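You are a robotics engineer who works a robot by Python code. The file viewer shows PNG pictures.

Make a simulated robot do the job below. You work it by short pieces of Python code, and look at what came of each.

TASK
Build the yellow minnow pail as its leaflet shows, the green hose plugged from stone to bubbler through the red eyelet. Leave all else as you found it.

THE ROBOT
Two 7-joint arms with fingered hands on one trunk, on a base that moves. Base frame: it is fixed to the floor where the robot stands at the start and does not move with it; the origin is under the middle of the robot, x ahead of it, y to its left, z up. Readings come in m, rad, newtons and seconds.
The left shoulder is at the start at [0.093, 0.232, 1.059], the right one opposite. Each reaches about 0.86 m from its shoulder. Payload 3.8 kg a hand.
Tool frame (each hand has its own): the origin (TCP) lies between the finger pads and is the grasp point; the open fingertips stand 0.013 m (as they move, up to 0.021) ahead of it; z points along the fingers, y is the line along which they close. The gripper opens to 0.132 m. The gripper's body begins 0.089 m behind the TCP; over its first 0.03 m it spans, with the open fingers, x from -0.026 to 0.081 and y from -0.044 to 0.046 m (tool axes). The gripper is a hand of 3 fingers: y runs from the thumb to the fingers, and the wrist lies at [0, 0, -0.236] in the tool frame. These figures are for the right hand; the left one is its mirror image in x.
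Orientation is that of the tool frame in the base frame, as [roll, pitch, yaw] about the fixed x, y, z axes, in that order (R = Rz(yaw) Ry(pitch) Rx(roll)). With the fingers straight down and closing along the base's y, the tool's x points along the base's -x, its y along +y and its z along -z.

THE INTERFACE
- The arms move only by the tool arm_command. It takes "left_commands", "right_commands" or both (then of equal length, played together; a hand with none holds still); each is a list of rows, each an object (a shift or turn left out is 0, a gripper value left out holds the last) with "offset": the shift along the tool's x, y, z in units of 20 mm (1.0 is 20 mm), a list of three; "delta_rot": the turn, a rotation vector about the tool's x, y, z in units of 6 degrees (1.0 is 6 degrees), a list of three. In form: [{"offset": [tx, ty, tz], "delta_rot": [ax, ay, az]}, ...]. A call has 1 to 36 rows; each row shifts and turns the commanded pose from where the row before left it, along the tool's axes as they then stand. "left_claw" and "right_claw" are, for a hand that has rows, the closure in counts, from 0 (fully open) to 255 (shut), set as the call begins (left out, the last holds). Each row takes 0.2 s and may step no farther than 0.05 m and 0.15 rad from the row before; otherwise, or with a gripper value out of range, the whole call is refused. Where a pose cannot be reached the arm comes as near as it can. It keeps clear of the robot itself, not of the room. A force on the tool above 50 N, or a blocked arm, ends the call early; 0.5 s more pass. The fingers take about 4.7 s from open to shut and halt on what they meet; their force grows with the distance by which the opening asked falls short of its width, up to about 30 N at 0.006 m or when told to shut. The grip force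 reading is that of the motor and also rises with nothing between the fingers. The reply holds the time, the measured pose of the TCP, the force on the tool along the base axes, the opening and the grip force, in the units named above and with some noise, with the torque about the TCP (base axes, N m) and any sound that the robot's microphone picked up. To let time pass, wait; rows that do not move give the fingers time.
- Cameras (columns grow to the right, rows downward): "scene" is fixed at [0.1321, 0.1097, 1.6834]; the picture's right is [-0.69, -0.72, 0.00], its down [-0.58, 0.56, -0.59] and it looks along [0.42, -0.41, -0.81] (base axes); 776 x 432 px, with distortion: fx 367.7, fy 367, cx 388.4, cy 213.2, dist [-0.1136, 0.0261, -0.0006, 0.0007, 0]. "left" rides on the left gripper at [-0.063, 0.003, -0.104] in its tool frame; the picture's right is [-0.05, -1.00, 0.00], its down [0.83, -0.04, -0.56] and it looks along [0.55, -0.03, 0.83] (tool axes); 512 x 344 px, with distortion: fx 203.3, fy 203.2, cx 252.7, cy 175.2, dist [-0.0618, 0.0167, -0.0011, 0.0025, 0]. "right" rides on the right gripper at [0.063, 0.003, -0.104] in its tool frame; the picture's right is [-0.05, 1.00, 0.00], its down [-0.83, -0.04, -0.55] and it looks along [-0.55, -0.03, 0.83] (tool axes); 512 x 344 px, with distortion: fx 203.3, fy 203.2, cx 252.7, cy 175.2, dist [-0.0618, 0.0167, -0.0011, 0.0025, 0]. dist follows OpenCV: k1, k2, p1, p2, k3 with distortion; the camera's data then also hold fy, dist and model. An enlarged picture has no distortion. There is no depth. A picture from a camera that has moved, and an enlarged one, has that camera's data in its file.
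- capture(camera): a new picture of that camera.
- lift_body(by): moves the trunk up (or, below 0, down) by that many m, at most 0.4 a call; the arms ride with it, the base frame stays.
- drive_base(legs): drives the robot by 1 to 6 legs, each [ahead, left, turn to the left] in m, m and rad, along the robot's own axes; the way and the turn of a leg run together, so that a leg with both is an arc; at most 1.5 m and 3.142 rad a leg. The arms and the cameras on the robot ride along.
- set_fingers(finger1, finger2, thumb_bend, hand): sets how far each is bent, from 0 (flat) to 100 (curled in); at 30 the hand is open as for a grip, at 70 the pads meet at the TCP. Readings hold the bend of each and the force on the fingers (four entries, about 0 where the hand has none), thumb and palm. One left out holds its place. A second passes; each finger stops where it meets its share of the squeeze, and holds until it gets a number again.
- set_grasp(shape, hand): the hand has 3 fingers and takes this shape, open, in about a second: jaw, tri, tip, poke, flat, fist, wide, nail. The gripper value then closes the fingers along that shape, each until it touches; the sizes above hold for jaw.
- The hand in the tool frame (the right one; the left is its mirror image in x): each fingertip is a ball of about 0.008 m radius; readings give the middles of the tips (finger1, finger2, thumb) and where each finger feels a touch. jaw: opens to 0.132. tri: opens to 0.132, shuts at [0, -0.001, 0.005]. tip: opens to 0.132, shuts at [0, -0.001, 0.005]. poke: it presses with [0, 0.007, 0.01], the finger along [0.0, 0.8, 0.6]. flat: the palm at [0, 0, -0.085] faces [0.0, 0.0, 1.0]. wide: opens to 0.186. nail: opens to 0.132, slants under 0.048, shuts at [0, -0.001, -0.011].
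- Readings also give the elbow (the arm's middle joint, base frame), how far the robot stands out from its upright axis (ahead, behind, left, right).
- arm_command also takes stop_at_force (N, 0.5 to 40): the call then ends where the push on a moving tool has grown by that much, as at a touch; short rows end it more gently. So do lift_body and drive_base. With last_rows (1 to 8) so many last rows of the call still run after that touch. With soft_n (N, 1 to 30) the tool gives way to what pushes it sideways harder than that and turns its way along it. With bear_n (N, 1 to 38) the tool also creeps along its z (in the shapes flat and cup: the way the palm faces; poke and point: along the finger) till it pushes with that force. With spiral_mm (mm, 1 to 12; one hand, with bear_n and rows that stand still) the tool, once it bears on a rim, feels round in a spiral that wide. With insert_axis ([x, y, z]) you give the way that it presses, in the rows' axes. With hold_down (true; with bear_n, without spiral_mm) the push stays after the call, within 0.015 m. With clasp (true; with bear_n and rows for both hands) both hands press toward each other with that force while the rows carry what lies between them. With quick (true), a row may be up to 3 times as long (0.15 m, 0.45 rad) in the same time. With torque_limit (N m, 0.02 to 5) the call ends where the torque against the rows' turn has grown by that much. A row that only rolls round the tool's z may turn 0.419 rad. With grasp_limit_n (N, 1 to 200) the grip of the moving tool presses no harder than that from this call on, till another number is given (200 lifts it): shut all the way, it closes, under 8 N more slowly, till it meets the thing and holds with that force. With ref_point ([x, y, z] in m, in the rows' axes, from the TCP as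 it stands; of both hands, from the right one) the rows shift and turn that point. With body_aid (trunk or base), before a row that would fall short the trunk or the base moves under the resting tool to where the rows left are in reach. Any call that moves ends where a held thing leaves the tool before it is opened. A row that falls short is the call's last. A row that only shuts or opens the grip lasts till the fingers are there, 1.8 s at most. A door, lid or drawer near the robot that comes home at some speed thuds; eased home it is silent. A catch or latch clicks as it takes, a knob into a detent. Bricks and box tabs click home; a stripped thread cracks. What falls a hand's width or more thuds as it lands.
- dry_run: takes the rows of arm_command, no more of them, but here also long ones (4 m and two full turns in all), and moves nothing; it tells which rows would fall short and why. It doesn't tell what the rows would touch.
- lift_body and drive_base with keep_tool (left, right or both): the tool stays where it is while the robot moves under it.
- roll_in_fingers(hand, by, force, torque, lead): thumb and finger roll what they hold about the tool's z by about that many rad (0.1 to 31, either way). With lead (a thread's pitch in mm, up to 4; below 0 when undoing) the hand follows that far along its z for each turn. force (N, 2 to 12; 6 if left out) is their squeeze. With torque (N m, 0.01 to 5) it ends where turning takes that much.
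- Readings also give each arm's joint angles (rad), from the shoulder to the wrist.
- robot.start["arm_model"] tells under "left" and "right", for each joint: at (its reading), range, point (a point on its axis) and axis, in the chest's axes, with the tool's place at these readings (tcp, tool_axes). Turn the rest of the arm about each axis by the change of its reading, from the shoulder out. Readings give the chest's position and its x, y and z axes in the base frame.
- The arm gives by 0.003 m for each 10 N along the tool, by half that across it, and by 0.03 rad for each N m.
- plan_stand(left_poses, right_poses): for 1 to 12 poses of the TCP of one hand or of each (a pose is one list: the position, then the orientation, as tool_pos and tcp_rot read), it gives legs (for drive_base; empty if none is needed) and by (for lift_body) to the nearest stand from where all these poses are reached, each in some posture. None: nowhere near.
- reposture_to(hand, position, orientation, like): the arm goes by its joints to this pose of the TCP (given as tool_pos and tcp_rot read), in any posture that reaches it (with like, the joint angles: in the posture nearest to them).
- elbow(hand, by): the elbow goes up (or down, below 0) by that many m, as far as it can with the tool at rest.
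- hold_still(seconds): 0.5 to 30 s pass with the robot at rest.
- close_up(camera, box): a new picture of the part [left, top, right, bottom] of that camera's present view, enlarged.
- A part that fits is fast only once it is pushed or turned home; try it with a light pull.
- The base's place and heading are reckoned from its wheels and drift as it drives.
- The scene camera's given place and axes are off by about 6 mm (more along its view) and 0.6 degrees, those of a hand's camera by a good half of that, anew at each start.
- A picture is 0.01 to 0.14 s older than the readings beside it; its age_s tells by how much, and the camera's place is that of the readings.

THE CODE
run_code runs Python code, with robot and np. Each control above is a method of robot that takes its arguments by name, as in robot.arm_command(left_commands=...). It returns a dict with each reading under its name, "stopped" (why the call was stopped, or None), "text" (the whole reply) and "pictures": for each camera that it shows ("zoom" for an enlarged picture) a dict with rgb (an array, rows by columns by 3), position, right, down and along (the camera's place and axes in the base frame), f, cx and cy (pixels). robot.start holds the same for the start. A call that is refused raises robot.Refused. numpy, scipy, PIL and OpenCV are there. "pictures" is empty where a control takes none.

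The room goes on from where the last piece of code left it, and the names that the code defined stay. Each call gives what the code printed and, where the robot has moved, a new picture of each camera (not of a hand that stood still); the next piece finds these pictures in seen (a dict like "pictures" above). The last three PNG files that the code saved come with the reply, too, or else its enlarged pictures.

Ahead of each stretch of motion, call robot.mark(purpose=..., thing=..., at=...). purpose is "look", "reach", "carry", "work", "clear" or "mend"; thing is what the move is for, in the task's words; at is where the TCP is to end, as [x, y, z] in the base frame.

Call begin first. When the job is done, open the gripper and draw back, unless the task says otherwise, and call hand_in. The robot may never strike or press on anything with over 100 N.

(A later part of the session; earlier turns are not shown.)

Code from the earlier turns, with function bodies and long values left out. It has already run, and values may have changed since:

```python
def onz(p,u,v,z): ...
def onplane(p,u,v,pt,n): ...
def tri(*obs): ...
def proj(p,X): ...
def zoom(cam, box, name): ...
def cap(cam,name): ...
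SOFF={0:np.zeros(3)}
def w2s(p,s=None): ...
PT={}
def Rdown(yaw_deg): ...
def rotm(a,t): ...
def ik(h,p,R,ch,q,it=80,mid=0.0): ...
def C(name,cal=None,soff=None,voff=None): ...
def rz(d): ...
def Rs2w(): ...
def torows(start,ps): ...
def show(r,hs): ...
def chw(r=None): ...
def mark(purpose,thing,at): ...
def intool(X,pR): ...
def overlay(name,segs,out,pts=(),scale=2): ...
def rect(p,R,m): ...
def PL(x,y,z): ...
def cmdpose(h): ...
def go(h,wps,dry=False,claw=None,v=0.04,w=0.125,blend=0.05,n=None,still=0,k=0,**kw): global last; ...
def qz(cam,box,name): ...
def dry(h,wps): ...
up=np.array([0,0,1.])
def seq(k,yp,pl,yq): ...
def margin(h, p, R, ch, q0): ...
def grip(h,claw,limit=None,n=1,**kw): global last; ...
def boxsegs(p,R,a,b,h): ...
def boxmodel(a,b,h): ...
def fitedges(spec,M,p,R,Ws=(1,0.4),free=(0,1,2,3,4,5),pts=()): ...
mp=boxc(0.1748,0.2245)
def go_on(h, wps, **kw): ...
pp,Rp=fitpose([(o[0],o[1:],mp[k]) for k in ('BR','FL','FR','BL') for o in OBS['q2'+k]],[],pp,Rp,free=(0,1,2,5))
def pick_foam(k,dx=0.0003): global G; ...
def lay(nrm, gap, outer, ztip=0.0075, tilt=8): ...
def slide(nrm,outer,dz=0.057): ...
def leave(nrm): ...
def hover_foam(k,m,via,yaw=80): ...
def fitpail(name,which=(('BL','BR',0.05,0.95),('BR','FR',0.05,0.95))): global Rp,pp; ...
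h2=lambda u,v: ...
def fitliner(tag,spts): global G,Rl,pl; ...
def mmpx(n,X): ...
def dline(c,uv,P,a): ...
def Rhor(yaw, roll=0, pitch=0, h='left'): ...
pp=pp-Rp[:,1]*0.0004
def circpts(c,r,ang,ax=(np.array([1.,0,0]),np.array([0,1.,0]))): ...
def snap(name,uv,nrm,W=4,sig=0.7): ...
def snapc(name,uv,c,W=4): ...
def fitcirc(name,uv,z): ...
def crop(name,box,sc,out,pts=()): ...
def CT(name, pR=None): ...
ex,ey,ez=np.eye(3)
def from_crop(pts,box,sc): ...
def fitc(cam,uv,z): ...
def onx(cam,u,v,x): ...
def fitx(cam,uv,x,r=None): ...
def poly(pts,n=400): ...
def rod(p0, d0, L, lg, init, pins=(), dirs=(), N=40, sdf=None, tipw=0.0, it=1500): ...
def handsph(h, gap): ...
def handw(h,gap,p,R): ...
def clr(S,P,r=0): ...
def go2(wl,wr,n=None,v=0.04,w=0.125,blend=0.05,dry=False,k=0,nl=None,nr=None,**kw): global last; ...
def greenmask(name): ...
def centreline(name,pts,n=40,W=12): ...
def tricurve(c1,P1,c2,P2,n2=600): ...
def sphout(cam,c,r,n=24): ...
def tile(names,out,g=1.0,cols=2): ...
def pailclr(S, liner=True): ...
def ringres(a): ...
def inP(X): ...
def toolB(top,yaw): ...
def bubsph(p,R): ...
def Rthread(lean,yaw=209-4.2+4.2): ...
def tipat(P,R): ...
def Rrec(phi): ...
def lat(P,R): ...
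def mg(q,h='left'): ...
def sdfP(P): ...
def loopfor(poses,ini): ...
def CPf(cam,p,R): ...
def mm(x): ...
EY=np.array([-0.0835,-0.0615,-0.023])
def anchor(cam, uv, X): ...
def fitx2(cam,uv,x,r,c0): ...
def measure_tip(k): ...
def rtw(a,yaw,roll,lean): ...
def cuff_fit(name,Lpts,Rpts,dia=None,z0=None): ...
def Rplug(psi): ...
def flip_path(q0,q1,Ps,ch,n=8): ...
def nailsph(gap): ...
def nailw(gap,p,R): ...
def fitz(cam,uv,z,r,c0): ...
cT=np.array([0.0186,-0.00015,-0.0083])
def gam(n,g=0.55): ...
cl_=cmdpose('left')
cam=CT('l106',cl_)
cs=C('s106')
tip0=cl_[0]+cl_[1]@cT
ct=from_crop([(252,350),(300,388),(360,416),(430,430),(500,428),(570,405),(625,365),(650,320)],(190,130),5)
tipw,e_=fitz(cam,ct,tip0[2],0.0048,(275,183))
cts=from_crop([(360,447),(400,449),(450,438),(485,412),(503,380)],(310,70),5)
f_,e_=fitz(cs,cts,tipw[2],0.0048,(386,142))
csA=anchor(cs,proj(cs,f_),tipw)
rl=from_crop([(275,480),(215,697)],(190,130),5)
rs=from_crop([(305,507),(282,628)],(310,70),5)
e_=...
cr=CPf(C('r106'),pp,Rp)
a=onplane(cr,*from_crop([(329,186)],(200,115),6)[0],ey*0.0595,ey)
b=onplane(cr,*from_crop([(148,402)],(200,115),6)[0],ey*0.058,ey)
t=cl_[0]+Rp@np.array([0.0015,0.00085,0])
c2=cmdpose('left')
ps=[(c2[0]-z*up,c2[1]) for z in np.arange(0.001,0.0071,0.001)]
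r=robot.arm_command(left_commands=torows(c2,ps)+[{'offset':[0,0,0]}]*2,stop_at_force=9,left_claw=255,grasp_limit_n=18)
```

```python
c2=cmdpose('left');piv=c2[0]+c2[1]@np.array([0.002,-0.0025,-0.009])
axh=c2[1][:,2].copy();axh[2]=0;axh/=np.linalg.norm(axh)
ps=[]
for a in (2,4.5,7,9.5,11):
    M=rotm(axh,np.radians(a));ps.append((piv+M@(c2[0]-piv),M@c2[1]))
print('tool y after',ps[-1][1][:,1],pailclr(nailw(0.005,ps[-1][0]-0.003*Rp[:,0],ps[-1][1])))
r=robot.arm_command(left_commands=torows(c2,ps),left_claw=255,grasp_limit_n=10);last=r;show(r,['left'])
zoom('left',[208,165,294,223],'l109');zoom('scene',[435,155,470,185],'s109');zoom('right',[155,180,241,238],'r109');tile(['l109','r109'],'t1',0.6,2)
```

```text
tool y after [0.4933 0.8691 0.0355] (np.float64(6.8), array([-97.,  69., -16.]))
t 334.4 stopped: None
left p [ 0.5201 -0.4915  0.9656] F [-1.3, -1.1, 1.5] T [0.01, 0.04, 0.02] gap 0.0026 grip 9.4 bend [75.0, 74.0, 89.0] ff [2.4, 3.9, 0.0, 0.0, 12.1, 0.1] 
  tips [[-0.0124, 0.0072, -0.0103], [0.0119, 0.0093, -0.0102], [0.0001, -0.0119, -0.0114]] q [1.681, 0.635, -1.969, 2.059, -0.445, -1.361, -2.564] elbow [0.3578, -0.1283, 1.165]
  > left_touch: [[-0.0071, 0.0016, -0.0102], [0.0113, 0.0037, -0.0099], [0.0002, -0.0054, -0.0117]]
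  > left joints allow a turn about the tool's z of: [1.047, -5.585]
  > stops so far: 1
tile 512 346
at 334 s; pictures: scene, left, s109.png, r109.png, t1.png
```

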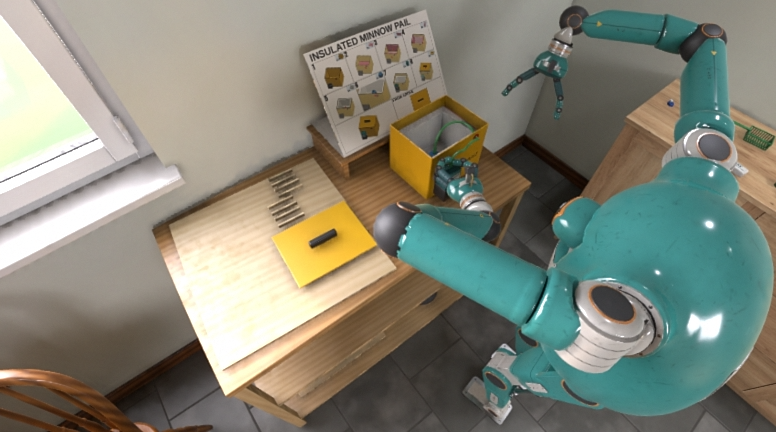

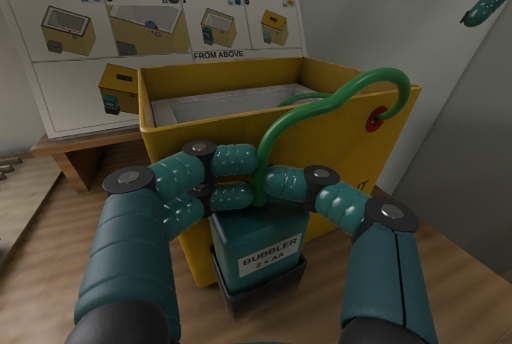

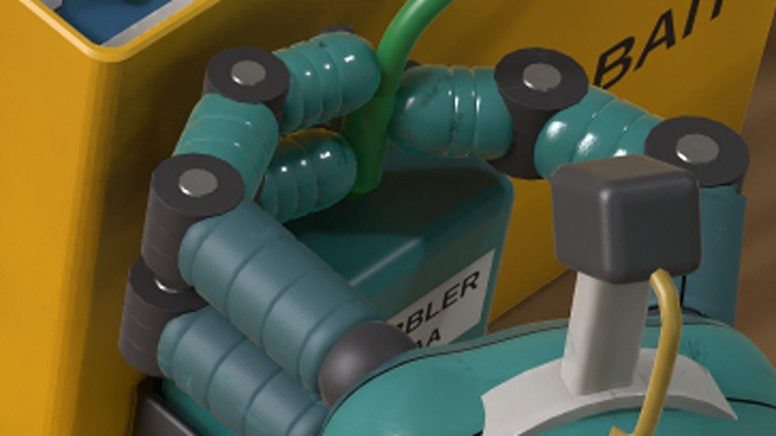

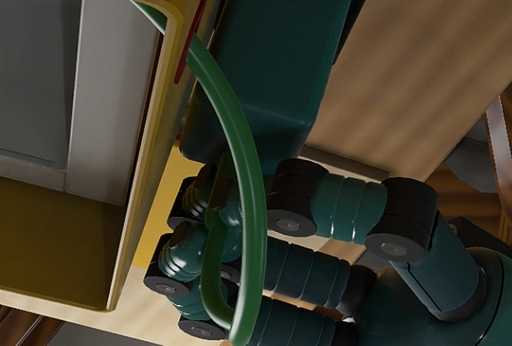

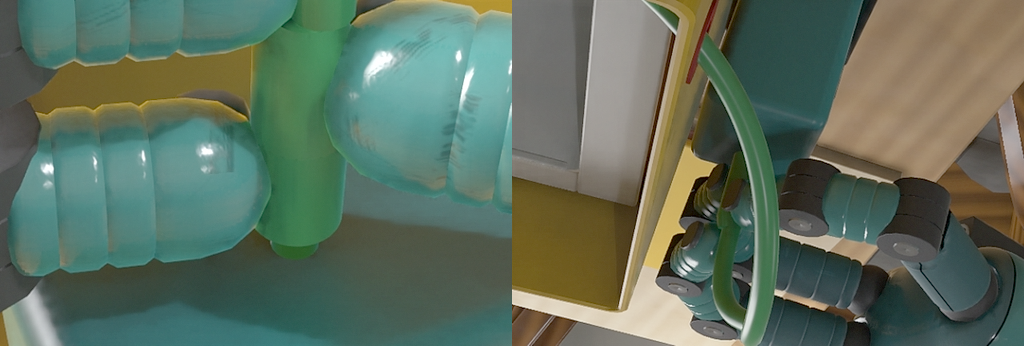

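```python
c2=cmdpose('left');t=c2[0]+Rp@np.array([-0.0008,-0.0006,0])
ps=[(t-z*up,c2[1]) for z in np.arange(0.001,0.0061,0.001)]
r=robot.arm_command(left_commands=torows(c2,ps)+[{'offset':[0,0,0]}]*2,stop_at_force=9,left_claw=255,grasp_limit_n=15);last=r;show(r,['left'])
print(mm(Rp.T@(cmdpose('left')[0]-c2[0])))
zoom('left',[208,165,294,223],'l110');zoom('scene',[435,155,470,185],'s110');zoom('right',[155,180,241,238],'r110');tile(['l110','r110'],'t1',0.6,2)
```

```text
t 336.1 stopped: None
left p [ 0.5217 -0.4928  0.9624] F [-1.7, -0.8, 6.0] T [0.02, 0.09, -0.03] gap 0.0025 grip 15.6 bend [75.0, 74.0, 89.0] ff [4.2, 6.0, 0.0, 0.0, 14.2, 0.1] 
  tips [[-0.0124, 0.0072, -0.0103], [0.0117, 0.0092, -0.012], [-0.0005, -0.0114, -0.0129]] q [1.67, 0.627, -1.972, 2.047, -0.456, -1.365, -2.56] elbow [0.3581, -0.1345, 1.1558]
  > left_mean force: [-1.28, 0.41, 5.87]
  > left_touch: [[-0.008, 0.0019, -0.0102], [0.0109, 0.0039, -0.0099], [-0.0005, -0.0051, -0.0119]]
  > right_mean force: [-0.02, 0.37, 0.4]
  > left joints allow a turn about the tool's z of: [1.047, -5.585]
  > stops so far: 1
[ 0.3 -0.6 -6.7]
tile 512 346
at 336 s; pictures: scene, left, s110.png, r110.png, t1.png
```

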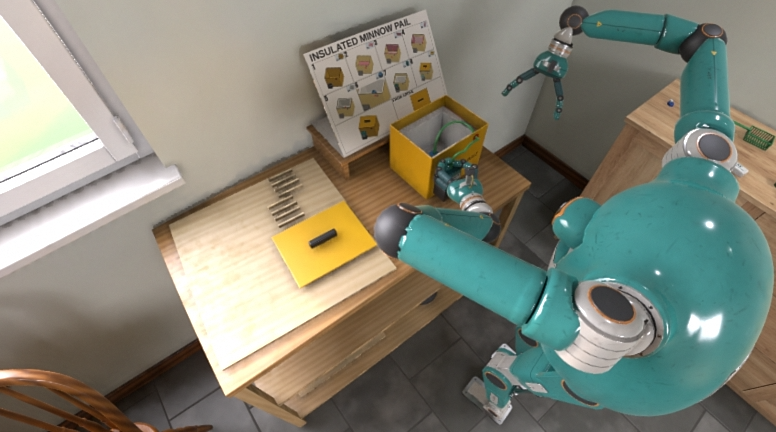

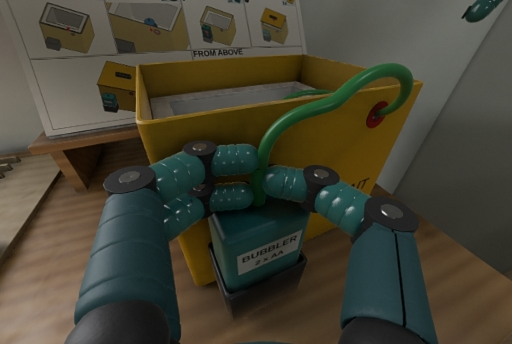

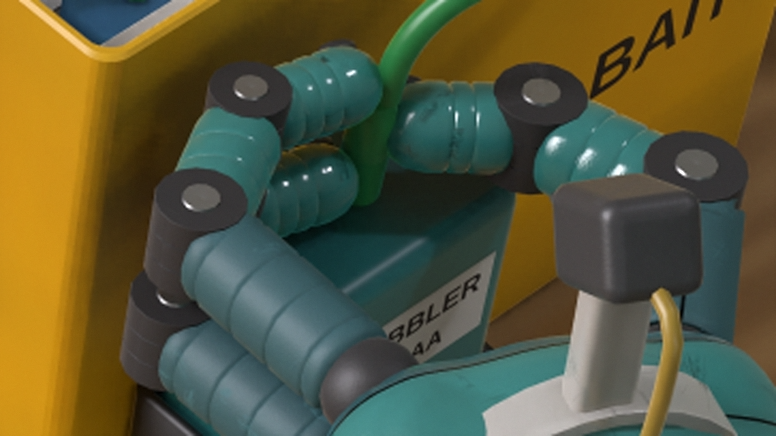

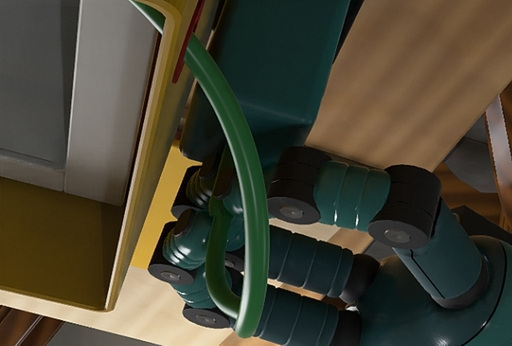

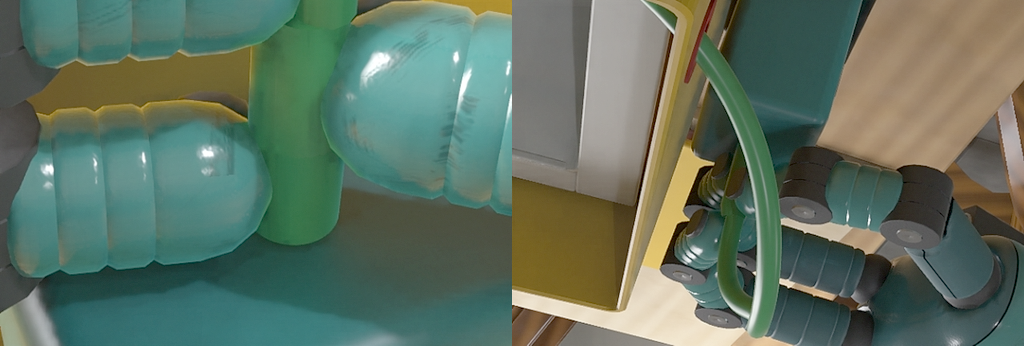

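```python
c2=cmdpose('left');t=c2[0]+Rp@np.array([-0.0005,0,0])
ps=[(t-z*up,c2[1]) for z in (0.001,0.002)]
r=robot.arm_command(left_commands=torows(c2,ps)+[{'offset':[0,0,0]}]*2,stop_at_force=7);last=r;show(r,['left'])
zoom('left',[208,165,294,223],'l111');zoom('scene',[435,155,470,185],'s111');zoom('right',[155,180,241,238],'r111');tile(['l111','r111'],'t1',0.6,2)
```

```text
t 337.1 stopped: None
left p [ 0.519  -0.4928  0.962 ] F [-0.9, 1.4, 7.4] T [0.09, 0.08, -0.01] gap 0.0025 grip 15.1 bend [75.0, 74.0, 89.0] ff [4.0, 7.3, 0.1, 0.1, 14.3, 0.1] 
  tips [[-0.0124, 0.0072, -0.0103], [0.0117, 0.0092, -0.012], [-0.0005, -0.0114, -0.0129]] q [1.667, 0.625, -1.972, 2.046, -0.459, -1.367, -2.56] elbow [0.3573, -0.132, 1.1588]
  > left_mean force: [-1.38, 0.62, 7.19]
  > left_touch: [[-0.0079, 0.0023, -0.0103], [0.0115, 0.0042, -0.0098], [-0.0007, -0.0047, -0.0122]]
  > right_mean force: [-0.68, 0.44, 0.41]
  > left joints allow a turn about the tool's z of: [1.047, -5.585]
  > heard: snap
  > stops so far: 1
tile 512 346
at 337 s; pictures: scene, s111.png, r111.png, t1.png
```

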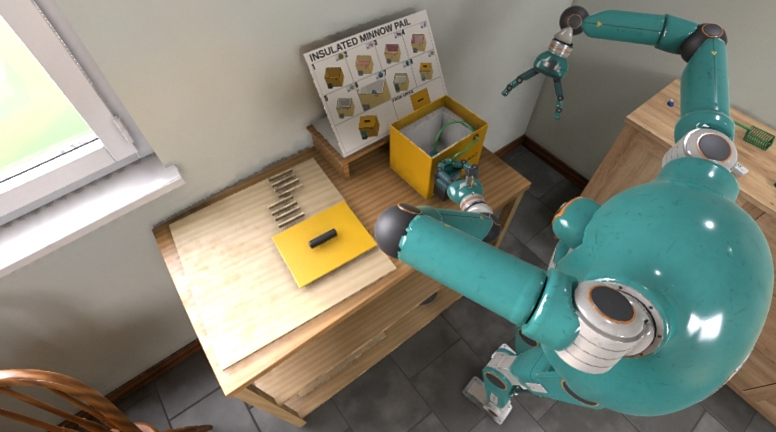

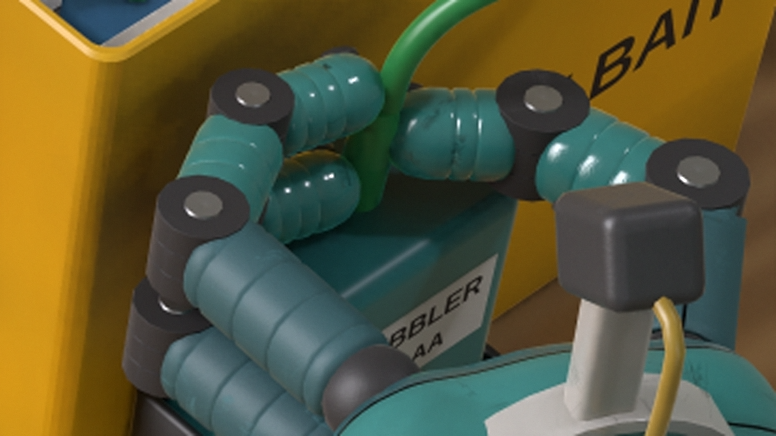

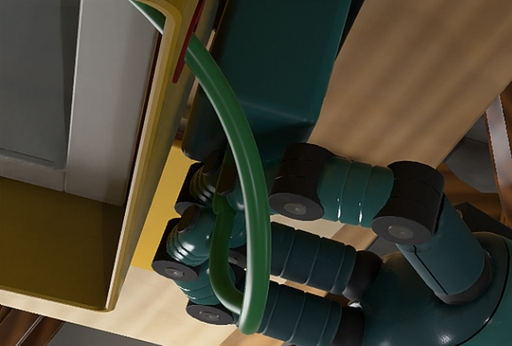

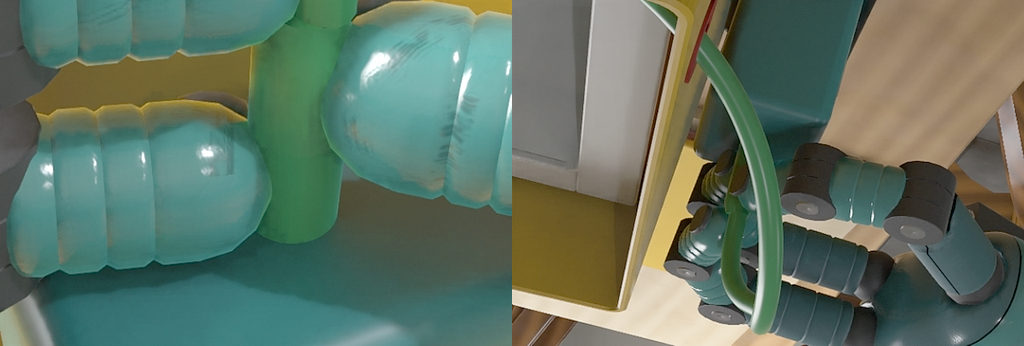

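```python
c2=cmdpose('left');t=c2[0]+Rp@np.array([-0.001,0.0003,0])
ps=[(t+z*up,c2[1]) for z in (0.003,0.006,0.009)]
r=robot.arm_command(left_commands=torows(c2,ps)+[{'offset':[0,0,0]}]*2);last=r;show(r,['left'])
zoom('left',[208,165,294,223],'l112');zoom('scene',[435,155,470,185],'s112');zoom('right',[155,180,241,238],'r112');tile(['l112','r112'],'t1',0.6,2)
```

```text
t 338.2 stopped: None
left p [ 0.5187 -0.4921  0.9661] F [0.4, 0.4, -1.3] T [0.03, -0.04, -0.01] gap 0.0025 grip 15.3 bend [75.0, 74.0, 89.0] ff [2.5, 5.5, 0.1, 0.1, 13.3, 0.0] 
  tips [[-0.0124, 0.0072, -0.0103], [0.0117, 0.0092, -0.012], [-0.0002, -0.0116, -0.0125]] q [1.677, 0.634, -1.969, 2.065, -0.449, -1.37, -2.569] elbow [0.3589, -0.1353, 1.1617]
  > left_mean force: [-0.19, 0.14, -1.92]
  > left_touch: [[-0.0063, 0.0023, -0.0097], [0.0111, 0.0039, -0.0102], [0.0004, -0.0051, -0.0109]]
  > right_mean force: [-0.1, -0.08, -0.5]
  > left joints allow a turn about the tool's z of: [1.047, -5.585]
  > stops so far: 1
tile 512 346
at 338 s; pictures: scene, left, s112.png, r112.png, t1.png
```

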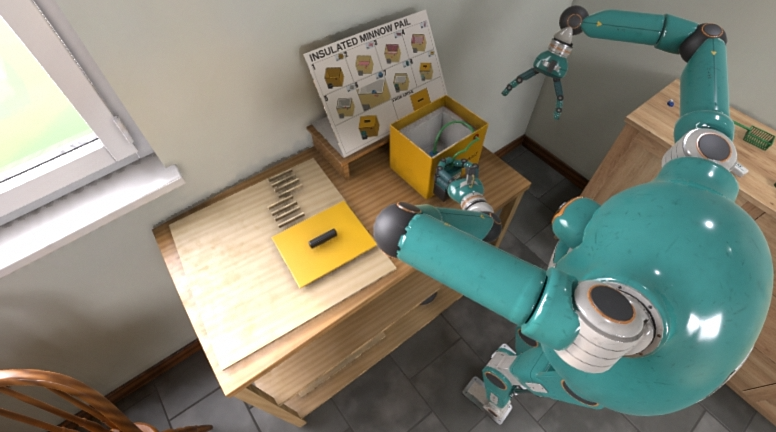

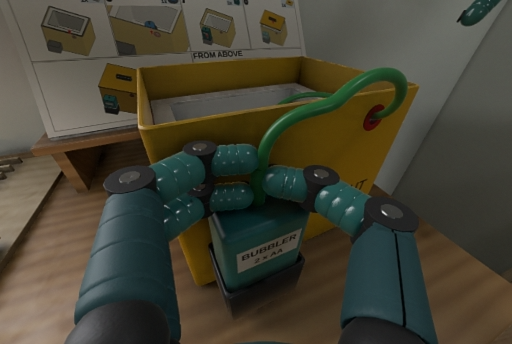

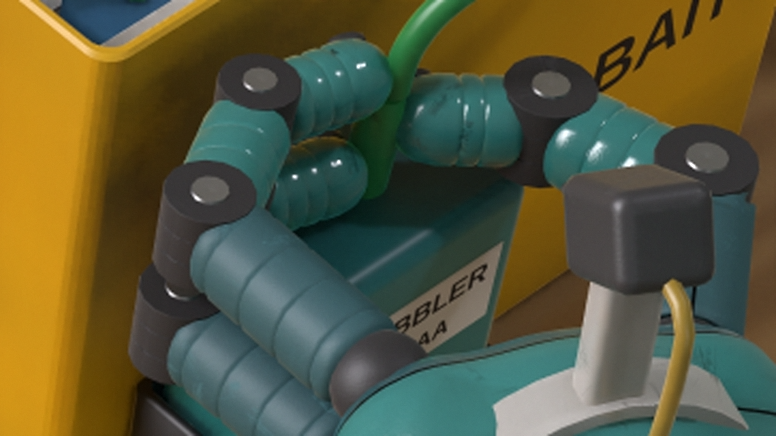

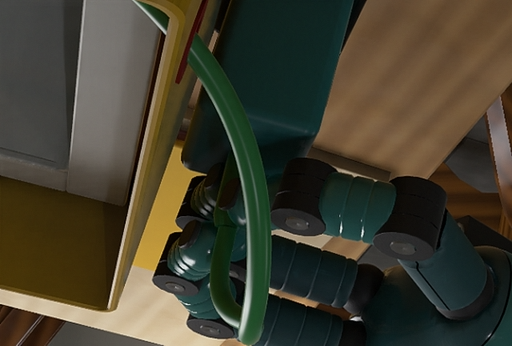

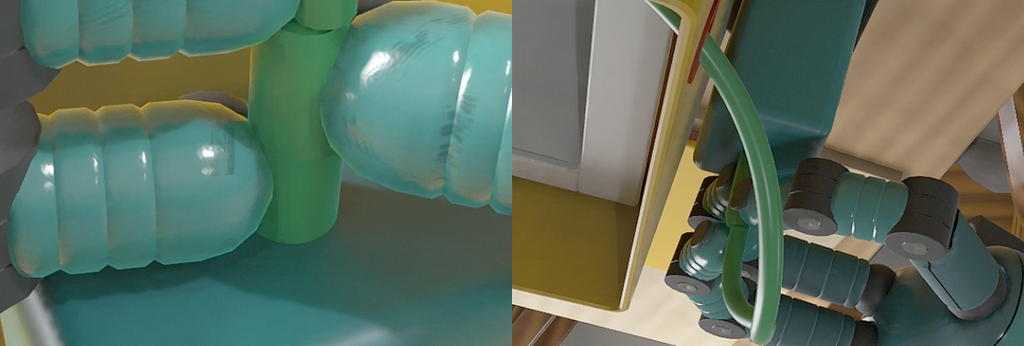

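```python
c2=cmdpose('left');t=c2[0]+Rp@np.array([-0.0005,0.001,0])
ps=[(t-z*up,c2[1]) for z in (0.002,0.004,0.0052)]
r=robot.arm_command(left_commands=torows(c2,ps)+[{'offset':[0,0,0]}]*2);last=r;show(r,['left'])
if r['left_mean force'][2]>-0.9:
    c2=cmdpose('left');mark('clear','green hose',c2[0]-0.04*c2[1][:,2])
    r=grip('left',224,limit=200)
zoom('left',[208,165,294,223],'l113');zoom('scene',[400,90,510,200],'s113');zoom('right',[135,150,255,240],'r113');tile(['l113','r113'],'t1',0.6,2)
```

```text
t 339.5 stopped: None
left p [ 0.5182 -0.4931  0.9627] F [0.6, -0.7, 1.7] T [0.0, 0.04, 0.0] gap 0.0025 grip 15.2 bend [75.0, 74.0, 89.0] ff [3.2, 5.7, 0.0, 0.1, 13.2, 0.1] 
  tips [[-0.0124, 0.0072, -0.0103], [0.0117, 0.0092, -0.012], [-0.0002, -0.0116, -0.0125]] q [1.667, 0.628, -1.972, 2.056, -0.459, -1.37, -2.564] elbow [0.3595, -0.132, 1.1581]
  > left_mean force: [0.43, -0.49, 0.28]
  > left_touch: [[-0.0082, 0.0021, -0.0094], [0.0124, 0.0039, -0.0093], [0.0001, -0.0047, -0.0114]]
  > right_mean force: [-0.16, 0.21, 0.02]
  > left joints allow a turn about the tool's z of: [1.047, -5.585]
  > stops so far: 1
t 340.6 stopped: None
left p [ 0.518  -0.4914  0.9618] F [-0.4, 0.5, 0.5] T [0.02, -0.01, -0.02] gap 0.0177 grip 0.1 bend [71.0, 70.0, 55.0] ff [0.1, 0.4, 0.0, 0.1, 0.0, 0.1] 
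  tips [[-0.0123, 0.0162, -0.0117], [0.0122, 0.0185, -0.0106], [0.0005, -0.0179, -0.0121]] q [1.667, 0.628, -1.974, 2.058, -0.459, -1.372, -2.566] elbow [0.3595, -0.132, 1.1581]
  > left_mean force: [0.01, -0.35, 1.43]
  > left_touch: [-, [0.0193, 0.0195, -0.011], -]
  > right_mean force: [0.26, 0.29, 0.06]
  > left joints allow a turn about the tool's z of: [1.047, -5.585]
  > stops so far: 1
tile 512 346
at 341 s; pictures: scene, left, s113.png, r113.png, t1.png
```

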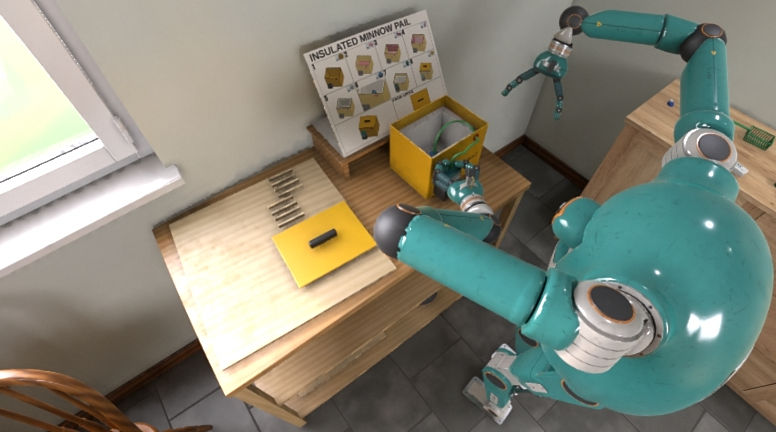

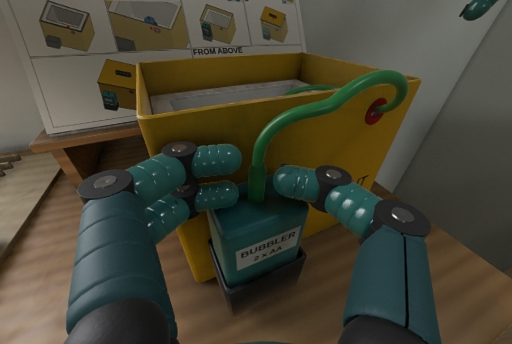

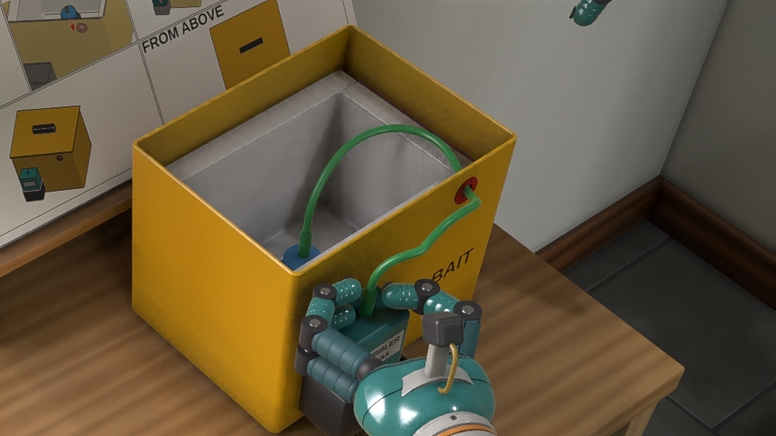

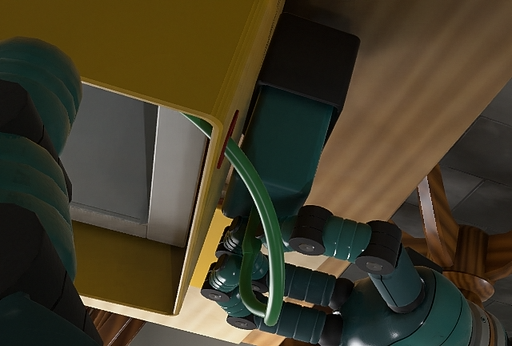

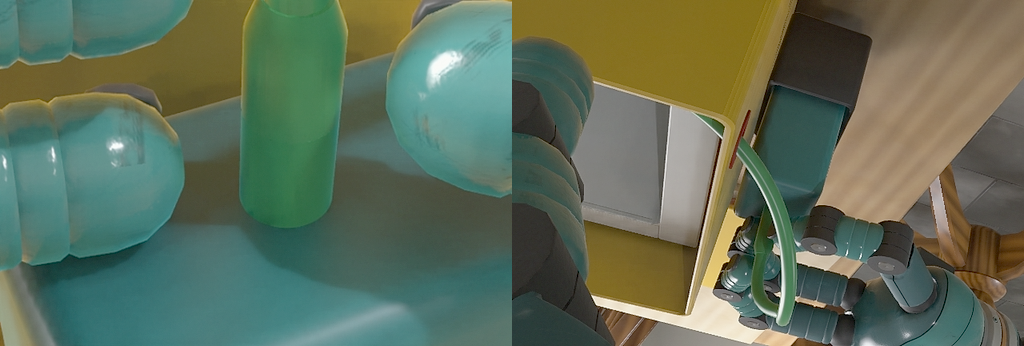

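```python
cl_=cmdpose('left')
zoom('left',[245,50,425,171],'l114');tile(['l114'],'t1',0.7,1)
zoom('scene',[425,110,500,185],'s114')
zoom('scene',[265,195,385,295],'s114l')
```

```text
tile 512 346
at 341 s; pictures: scene, t1.png, s114.png, s114l.png
```

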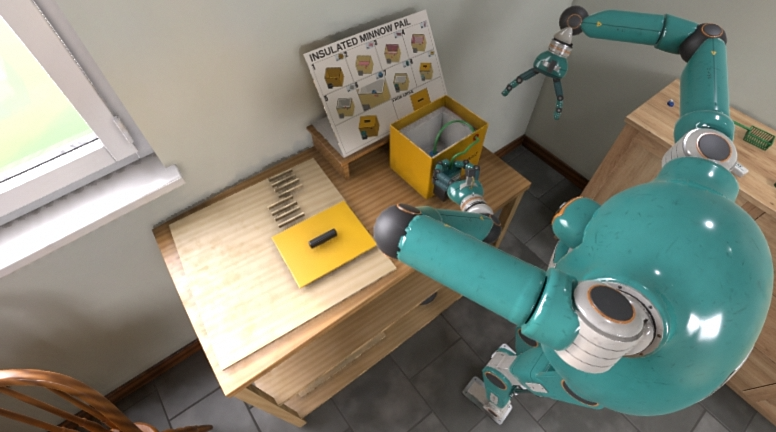

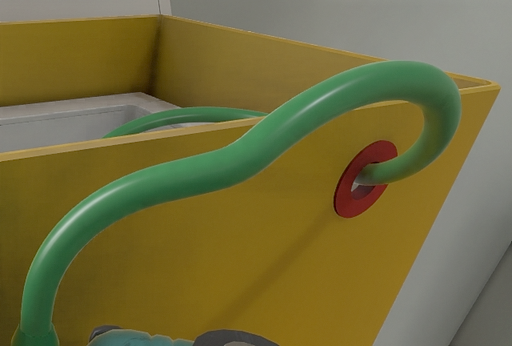

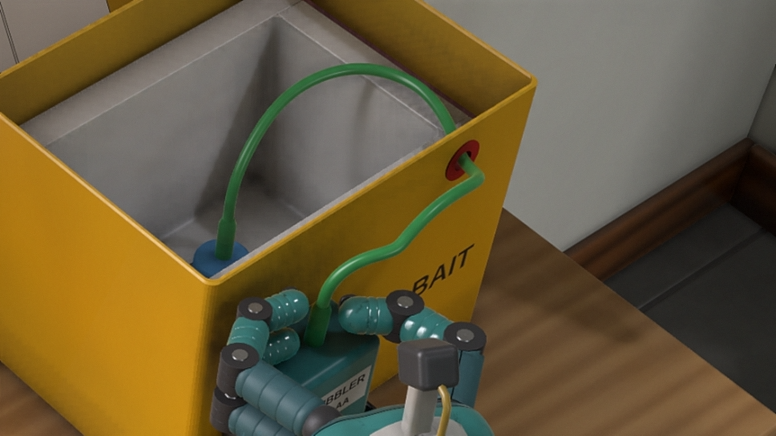

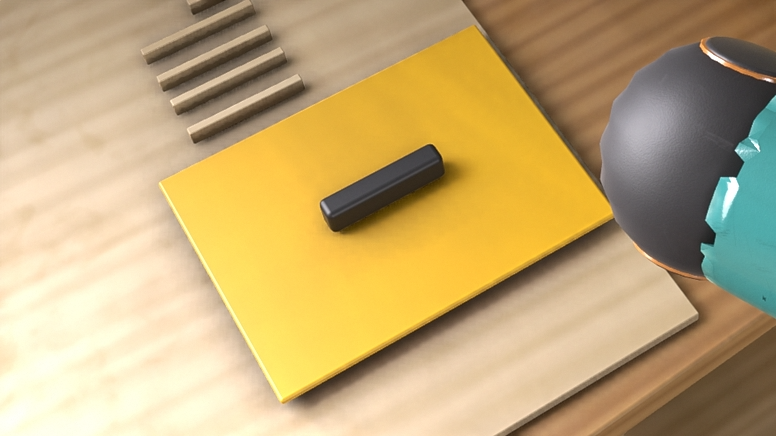

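```python
cam=CPf(CT('l114',cl_),pp,Rp);cam['position']=cam['position']+np.array([-0.0032,0,0]);cs=CPf(C('s114'),pp,Rp)
print(proj(cam,np.array([-0.0884,EY[1],EY[2]])),proj(cam,np.array(mp['BR'])),proj(cam,np.array(mp['FR'])))
P2=poly([(228,215),(236,178),(258,133),(290,95),(325,74),(360,68),(400,77),(432,100),(450,128)],80)
X,e=tricurve(cam,poly([(130,128),(165,118),(205,114),(245,116)],6),cs,P2[20:])
for x,e_ in zip(X,e): print('inner',mm(x),round(1000*e_,1))
cr=CPf(C('r113'),pp,Rp);cr=anchor(cr,(229,139),np.array([-0.0884,EY[1],EY[2]]))
P2=poly([(324,300),(338,272),(370,257),(398,246),(418,221),(450,197),(477,179),(466,161)],80)
X,e=tricurve(cam,poly([(40,290),(70,232),(130,193),(230,165),(290,122),(360,85),(425,82),(442,125),(400,168)],12),cs,P2)
for x,e_ in zip(X,e): print('outer',mm(x),round(1000*e_,1),np.round(proj(cr,x)))
tile(['l75h'],'t1',0.55,1);crop(gam('s114l'),(305,130,460,245),5,'c1')
print({k:PT[k] for k in ('lidFL','lidFR','lidBL','lidBR')})
for uv in ((282,402),(159,183),(474,25)): print(onz(C('s114l'),*uv,0.841))
```

```text
[368.3118 183.2745] [163.0051  15.6883] [509.3123  84.5338]
inner [  5.9 -40.9 -28.9] 0.1
inner [  4.6 -50.7 -26.7] 0.1
inner [  1.7 -59.9 -25.2] 0.0
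inner [ -3.  -67.9 -24. ] 0.1
inner [ -9.3 -74.5 -23.2] 0.1
inner [-17.4 -79.1 -22.4] 0.1
outer [-112.9   61.   -16.7] 0.0 [246. 274.]
outer [-113.9   57.7   -7.3] 0.0 [243. 290.]
outer [-117.9   53.3   -0.1] 0.0 [248. 304.]
outer [-122.6   47.8    4.1] 0.0 [257. 311.]
outer [-126.6   41.7    6.4] 0.0 [266. 315.]
outer [-129.5   36.     9.4] 0.0 [272. 319.]
outer [-129.2   28.9   13.1] 0.0 [272. 323.]
outer [-126.7   18.2   15.5] 0.0 [268. 320.]
outer [-127.1    8.2   17.6] 0.0 [272. 319.]
outer [-127.1   -5.    15.9] 0.0 [278. 307.]
outer [-118.5  -31.6    2.3] 0.3 [277. 250.]
outer [-114.2  -29.6   -5.9] 0.0 [271. 229.]
tile 512 346
{'lidFL': array([0.5552, 0.0027, 0.8411]), 'lidFR': array([ 0.5147, -0.2218,  0.8415]), 'lidBL': array([ 0.7307, -0.0285,  0.8411]), 'lidBR': array([ 0.6909, -0.2529,  0.8403])}
[0.5543 0.0032 0.841 ]
[ 0.7301 -0.028   0.841 ]
[ 0.6905 -0.2523  0.841 ]
at 341 s; pictures: t1.png, c1.png
```

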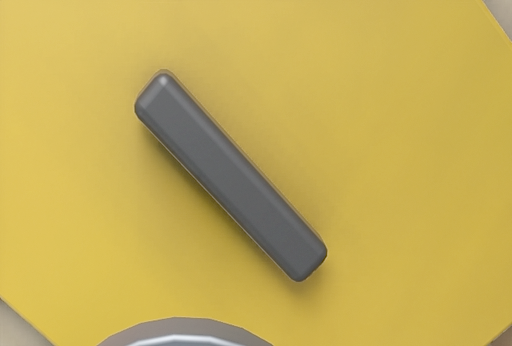

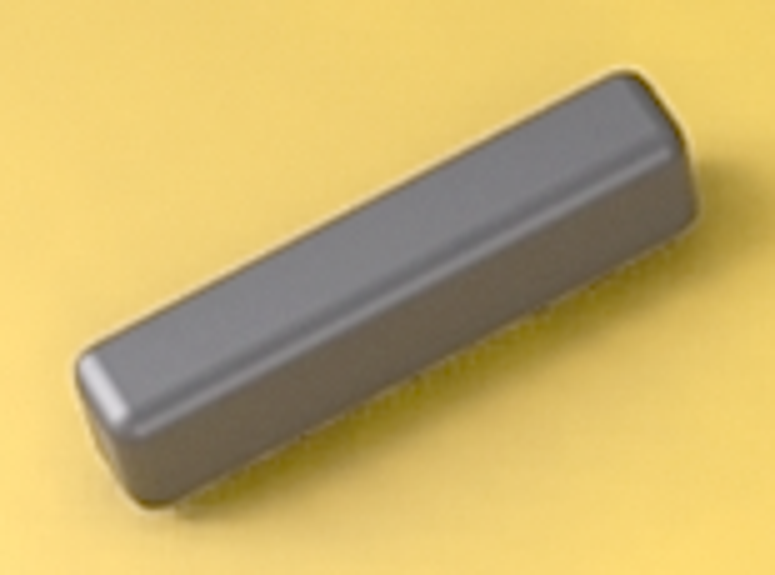

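```python
h1,e1=tri((C('l75h'),152,93),(C('s114l'),*from_crop([(112,380)],(305,130),5)[0]));h2,e2=tri((C('l75h'),311,264),(C('s114l'),*from_crop([(648,112)],(305,130),5)[0]));print(h1,e1,h2,e2)
lidC=np.mean([PT[k] for k in ('lidFL','lidFR','lidBL','lidBR')],axis=0);print(lidC)
dv6=np.array([0.14,0,0]);ql=np.array(last['left_joint angles']);ch=chw()
RLd=Rdown(80);hv=(np.array([lidC[0],lidC[1],0.90])-dv6,RLd)
q1_,e_=ik('left',*hv,ch,[1.6,0.8,-1.5,1.8,1.4,-1.4,-2.2],mid=0.1);print(np.round(q1_,2),e_)
w0=(cl_[0]+0.004*up-0.008*cl_[1][:,2],cl_[1]);w1_=(cl_[0]+0.008*up-0.04*cl_[1][:,2],cl_[1])
qa,_=ik('left',*w1_,ch,ql)
path=flip_path(qa,q1_,[Rp.T@(x-pp) for x in (w1_[0],np.array([0.455,-0.385,0.968]),np.array([0.46,-0.25,0.94]),hv[0])],ch,n=6)[:-1]+[hv]
path=[w0,w1_]+path
for x in path: print(x[0],'z',np.round(x[1][:,2],2),'y',np.round(x[1][:,1],2))
ps=go('left',path,dry=True,v=0.03,w=0.12,blend=0.01)
bubS=np.c_[np.array([PL(-0.112+x,0.061+y,-0.055) for x in (-0.015,0,0.015) for y in (-0.024,-0.012,0,0.012,0.024)]+[PL(-0.112,0.061,z) for z in (-0.045,-0.035,-0.025)]),np.full(18,0.0048)]
print([(float(pailclr(nailw(0.032,*x))[0]),round(1000*clr(nailw(0.032,*x),bubS)),round(1000*(nailw(0.032,*x)[:,2]-nailw(0.032,*x)[:,3]).min()-827)) for x in ps])
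```

```text
[ 0.6286 -0.0885  0.8651] [0.0002, 0.0002] [ 0.6157 -0.1613  0.8626] [0.0004, 0.0004]
[ 0.6229 -0.1251  0.841 ]
[ 1.49  1.33 -1.39  1.74  1.64 -1.33 -2.61] 4.7135627607454133e-07
[ 0.5115 -0.4884  0.9664] z [ 0.87 -0.49 -0.07] y [0.49 0.87 0.04]
[ 0.4837 -0.4727  0.9726] z [ 0.87 -0.49 -0.07] y [0.49 0.87 0.04]
[ 0.4611 -0.4157  0.9711] z [ 0.87 -0.37 -0.33] y [ 0.35  0.93 -0.11]
[ 0.4524 -0.357   0.9639] z [ 0.82 -0.21 -0.54] y [ 0.15  0.98 -0.16]
[ 0.4539 -0.2976  0.9521] z [ 0.71 -0.03 -0.7 ] y [-0.12  0.98 -0.17]
[ 0.4619 -0.2384  0.9367] z [ 0.52  0.12 -0.84] y [-0.45  0.88 -0.15]
[ 0.4728 -0.1806  0.919 ] z [ 0.25  0.15 -0.96] y [-0.78  0.61 -0.11]
[ 0.4829 -0.1251  0.9   ] z [ 0.  0. -1.] y [-0.98  0.17  0.  ]
23 rows every row is in reach
left fingertips at the last pose, as now bent (base frame): [[0.465, -0.1, 0.91], [0.459, -0.123, 0.91], [0.497, -0.117, 0.911]]
[(11.5, 5, 104), (33.3, 15, 110), (46.5, 35, 120), (61.5, 45, 126), (79.7, 55, 125), (88.4, 68, 123), (98.2, 84, 121), (109.2, 97, 119), (117.0, 110, 115), (127.0, 124, 111), (135.0, 136, 107), (142.7, 148, 104), (153.1, 162, 100), (164.4, 176, 96), (176.5, 191, 93), (190.2, 206, 90), (203.8, 222, 86), (214.8, 235, 84), (227.4, 249, 81), (241.8, 263, 78), (255.1, 277, 75), (267.1, 290, 73), (274.0, 298, 72)]
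at 341 s; pictures: scene
```

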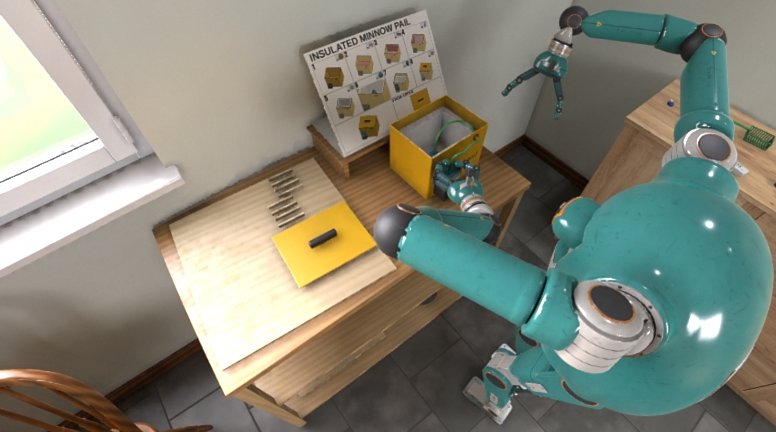

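```python
mark('reach','lid',[lidC[0],lidC[1],0.843])
r=go('left',path,v=0.026,w=0.11,blend=0.01,claw=192)
zoom('scene',[400,90,510,210],'s115')
th=last['robot x, y, heading'][2]
d=w2s(hv[0]+dv6+[0.002,0,0])-w2s(hv[0]);leg=rotm([0,0,1],-th)@d;print(leg)
if r['stopped'] is None:
    r=robot.drive_base(legs=[[float(leg[0]),float(leg[1]),0.0]]);last=r
    SOFF[6]=SOFF[5].copy();cur_stand=6
    show(r,['left','right']);print(r['robot x, y, heading'])
    cap('left','L115');cap('right','R115')
```

```text
t 345.9 stopped: None
left p [ 0.4836 -0.1259  0.8987] F [0.1, -0.6, -0.5] T [0.01, 0.01, 0.04] gap 0.031 grip 0.1 bend [65.0, 65.0, 48.0] ff [0.0, 0.0, 0.0, 0.0, 0.0, 0.0] 
  tips [[-0.0119, 0.0242, -0.0104], [0.0119, 0.024, -0.0107], [-0.0001, -0.025, -0.0121]] q [1.897, 1.3, -1.979, 1.728, 1.836, -1.068, -2.656] elbow [0.2516, 0.0247, 1.2712]
  > left joints allow a turn about the tool's z of: [0.349, -5.76]
  > stops so far: 1
  err mm [ 0.7183 -0.7567 -1.3   ] deg [-0.1485 -0.1829  0.0492] track [ 0.7183 -0.7567 -1.3   ]
[ 0.142  -0.0018  0.    ]
t 347.8 stopped: None
left p [ 0.6206 -0.1217  0.8992] F [0.0, 0.1, 0.3] T [-0.01, -0.02, -0.05] gap 0.031 grip 0.0 bend [65.0, 65.0, 48.0] ff [0.0, 0.0, 0.0, 0.0, 0.0, 0.1] 
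  tips [[-0.0119, 0.0242, -0.0104], [0.0119, 0.024, -0.0107], [-0.0001, -0.025, -0.0121]] q [1.897, 1.302, -1.979, 1.73, 1.834, -1.068, -2.656] elbow [0.3871, 0.0275, 1.2739]
right p [ 0.6073 -0.7766  1.0358] F [-0.1, -0.2, 0.6] T [-0.04, -0.03, 0.02] gap 0.1396 grip 0.1 bend [26.0, 25.0, 28.0] ff [0.1, 0.1, 0.0, 0.0, 0.0, 0.0] 
  tips [[0.0121, 0.0787, 0.0021], [-0.0114, 0.0783, 0.0022], [0.0003, -0.0809, 0.0012]] q [1.857, 1.604, -1.649, 1.679, -0.915, 1.306, -0.026] elbow [0.3327, -0.9549, 1.2809]
  > stops so far: 1
[0.1483, -0.4407, 0.022]
at 348 s; pictures: scene, right, left, s115.png, L115.png, R115.png
```

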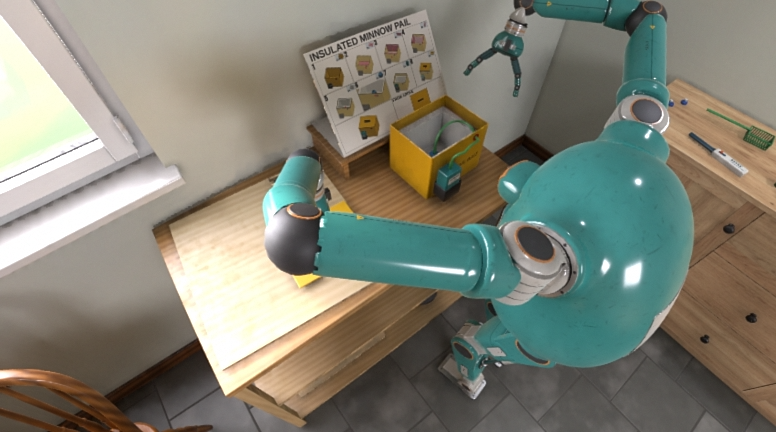

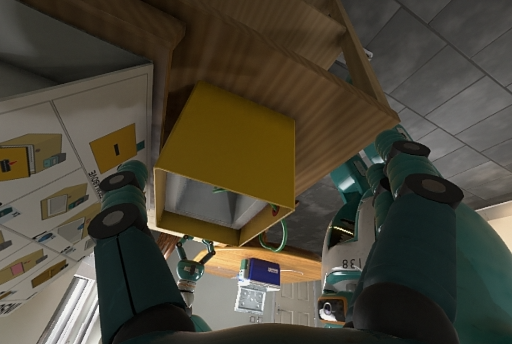

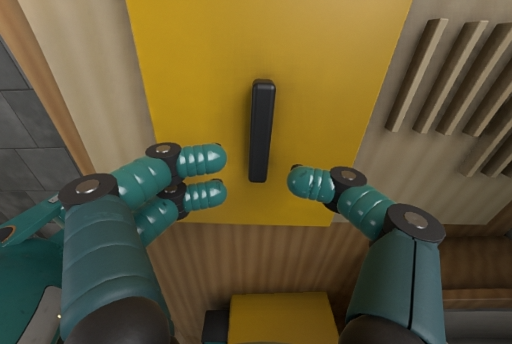

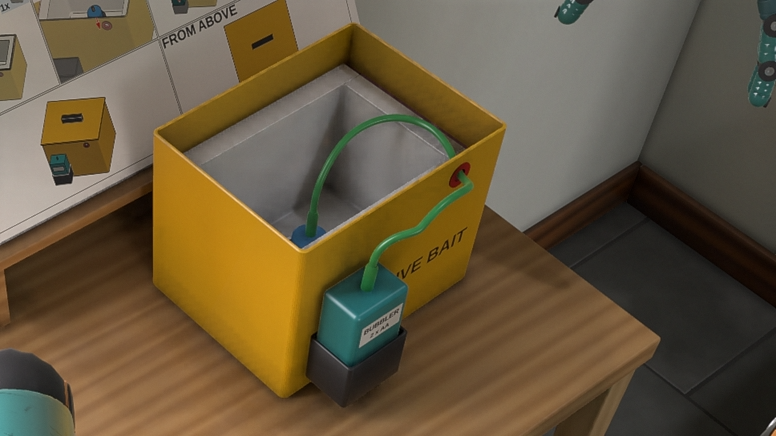

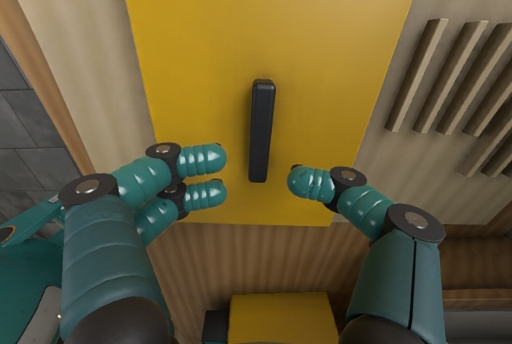

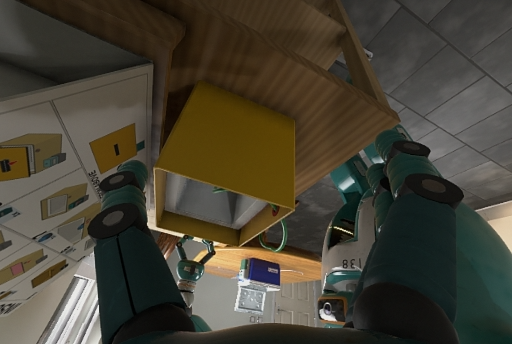

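```python
mLid={'FL':(-0.0891,0.1139,0),'FR':(-0.0891,-0.1139,0),'BL':(0.0891,0.1139,0),'BR':(0.0891,-0.1139,0)}
cl_=cmdpose('left')
spec=[('L115','FL','FR',0.2,0.55,6),('L115','BL','BR',0.2,0.65,6),('L115','FR','BR',0.1,0.95,5)]
pL,RLid,E=fitedges(spec,mLid,lidC,rz(-10.1),free=(0,1,2,5));print(mm(pL-lidC))
spec=[('s115','FL','BL',0.1,0.9,3),('s115','BL','BR',0.1,0.4,3),('s115','BL','BR',0.75,0.95,3),('s115','BR','FR',0.1,0.9,3)]
for nm in ('s81','s115'):
    sp=[(nm,)+s_[1:] for s_ in spec[1:]];p_,R_,E=fitedges(sp,mp,pp,Rp,Ws=(1,),free=(0,1,5));print(nm,mm(p_-pp))
spec=[('R115','BL','BR',0.1,0.9,4),('R115','FL','BL',0.1,0.5,4),('R115','FR','FL',0.4,0.9,4)]
overlay('R115',rect(pp,Rp,mp),'o1',scale=2)
cam=CT('L115',cl_);print(onz(cam,264,88,0.8635),onz(cam,257.5,181,0.8635),cl_[0],C('L115')['position']-cam['position'])
```

```text
pose [ 0.6241 -0.1232  0.8417] rpy [  0.       0.     -10.0738] rms 0.9463636458994934 max 5.619774491222384
pose [ 0.6242 -0.1232  0.8417] rpy [  0.       0.     -10.0012] rms 0.12379315479841746 max 0.3192917719740885
[1.3 1.9 0.8]
pose [ 0.6146 -0.5581  0.9945] rpy [ 0.      0.     -3.2145] rms 0.6023803488595961 max 1.3310711323273705
s81 [-0.3  0.6  0. ]
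pose [ 0.6145 -0.556   0.9945] rpy [ 0.      0.     -4.2664] rms 0.39163649308094944 max 1.2409632914339686
s115 [-0.4  2.7  0. ]
[ 0.6319 -0.0866  0.8635] [ 0.6194 -0.1588  0.8635] [ 0.621  -0.1223  0.9003] [-0.0015 -0.0009  0.0002]
at 348 s; pictures: scene, o1.png
```

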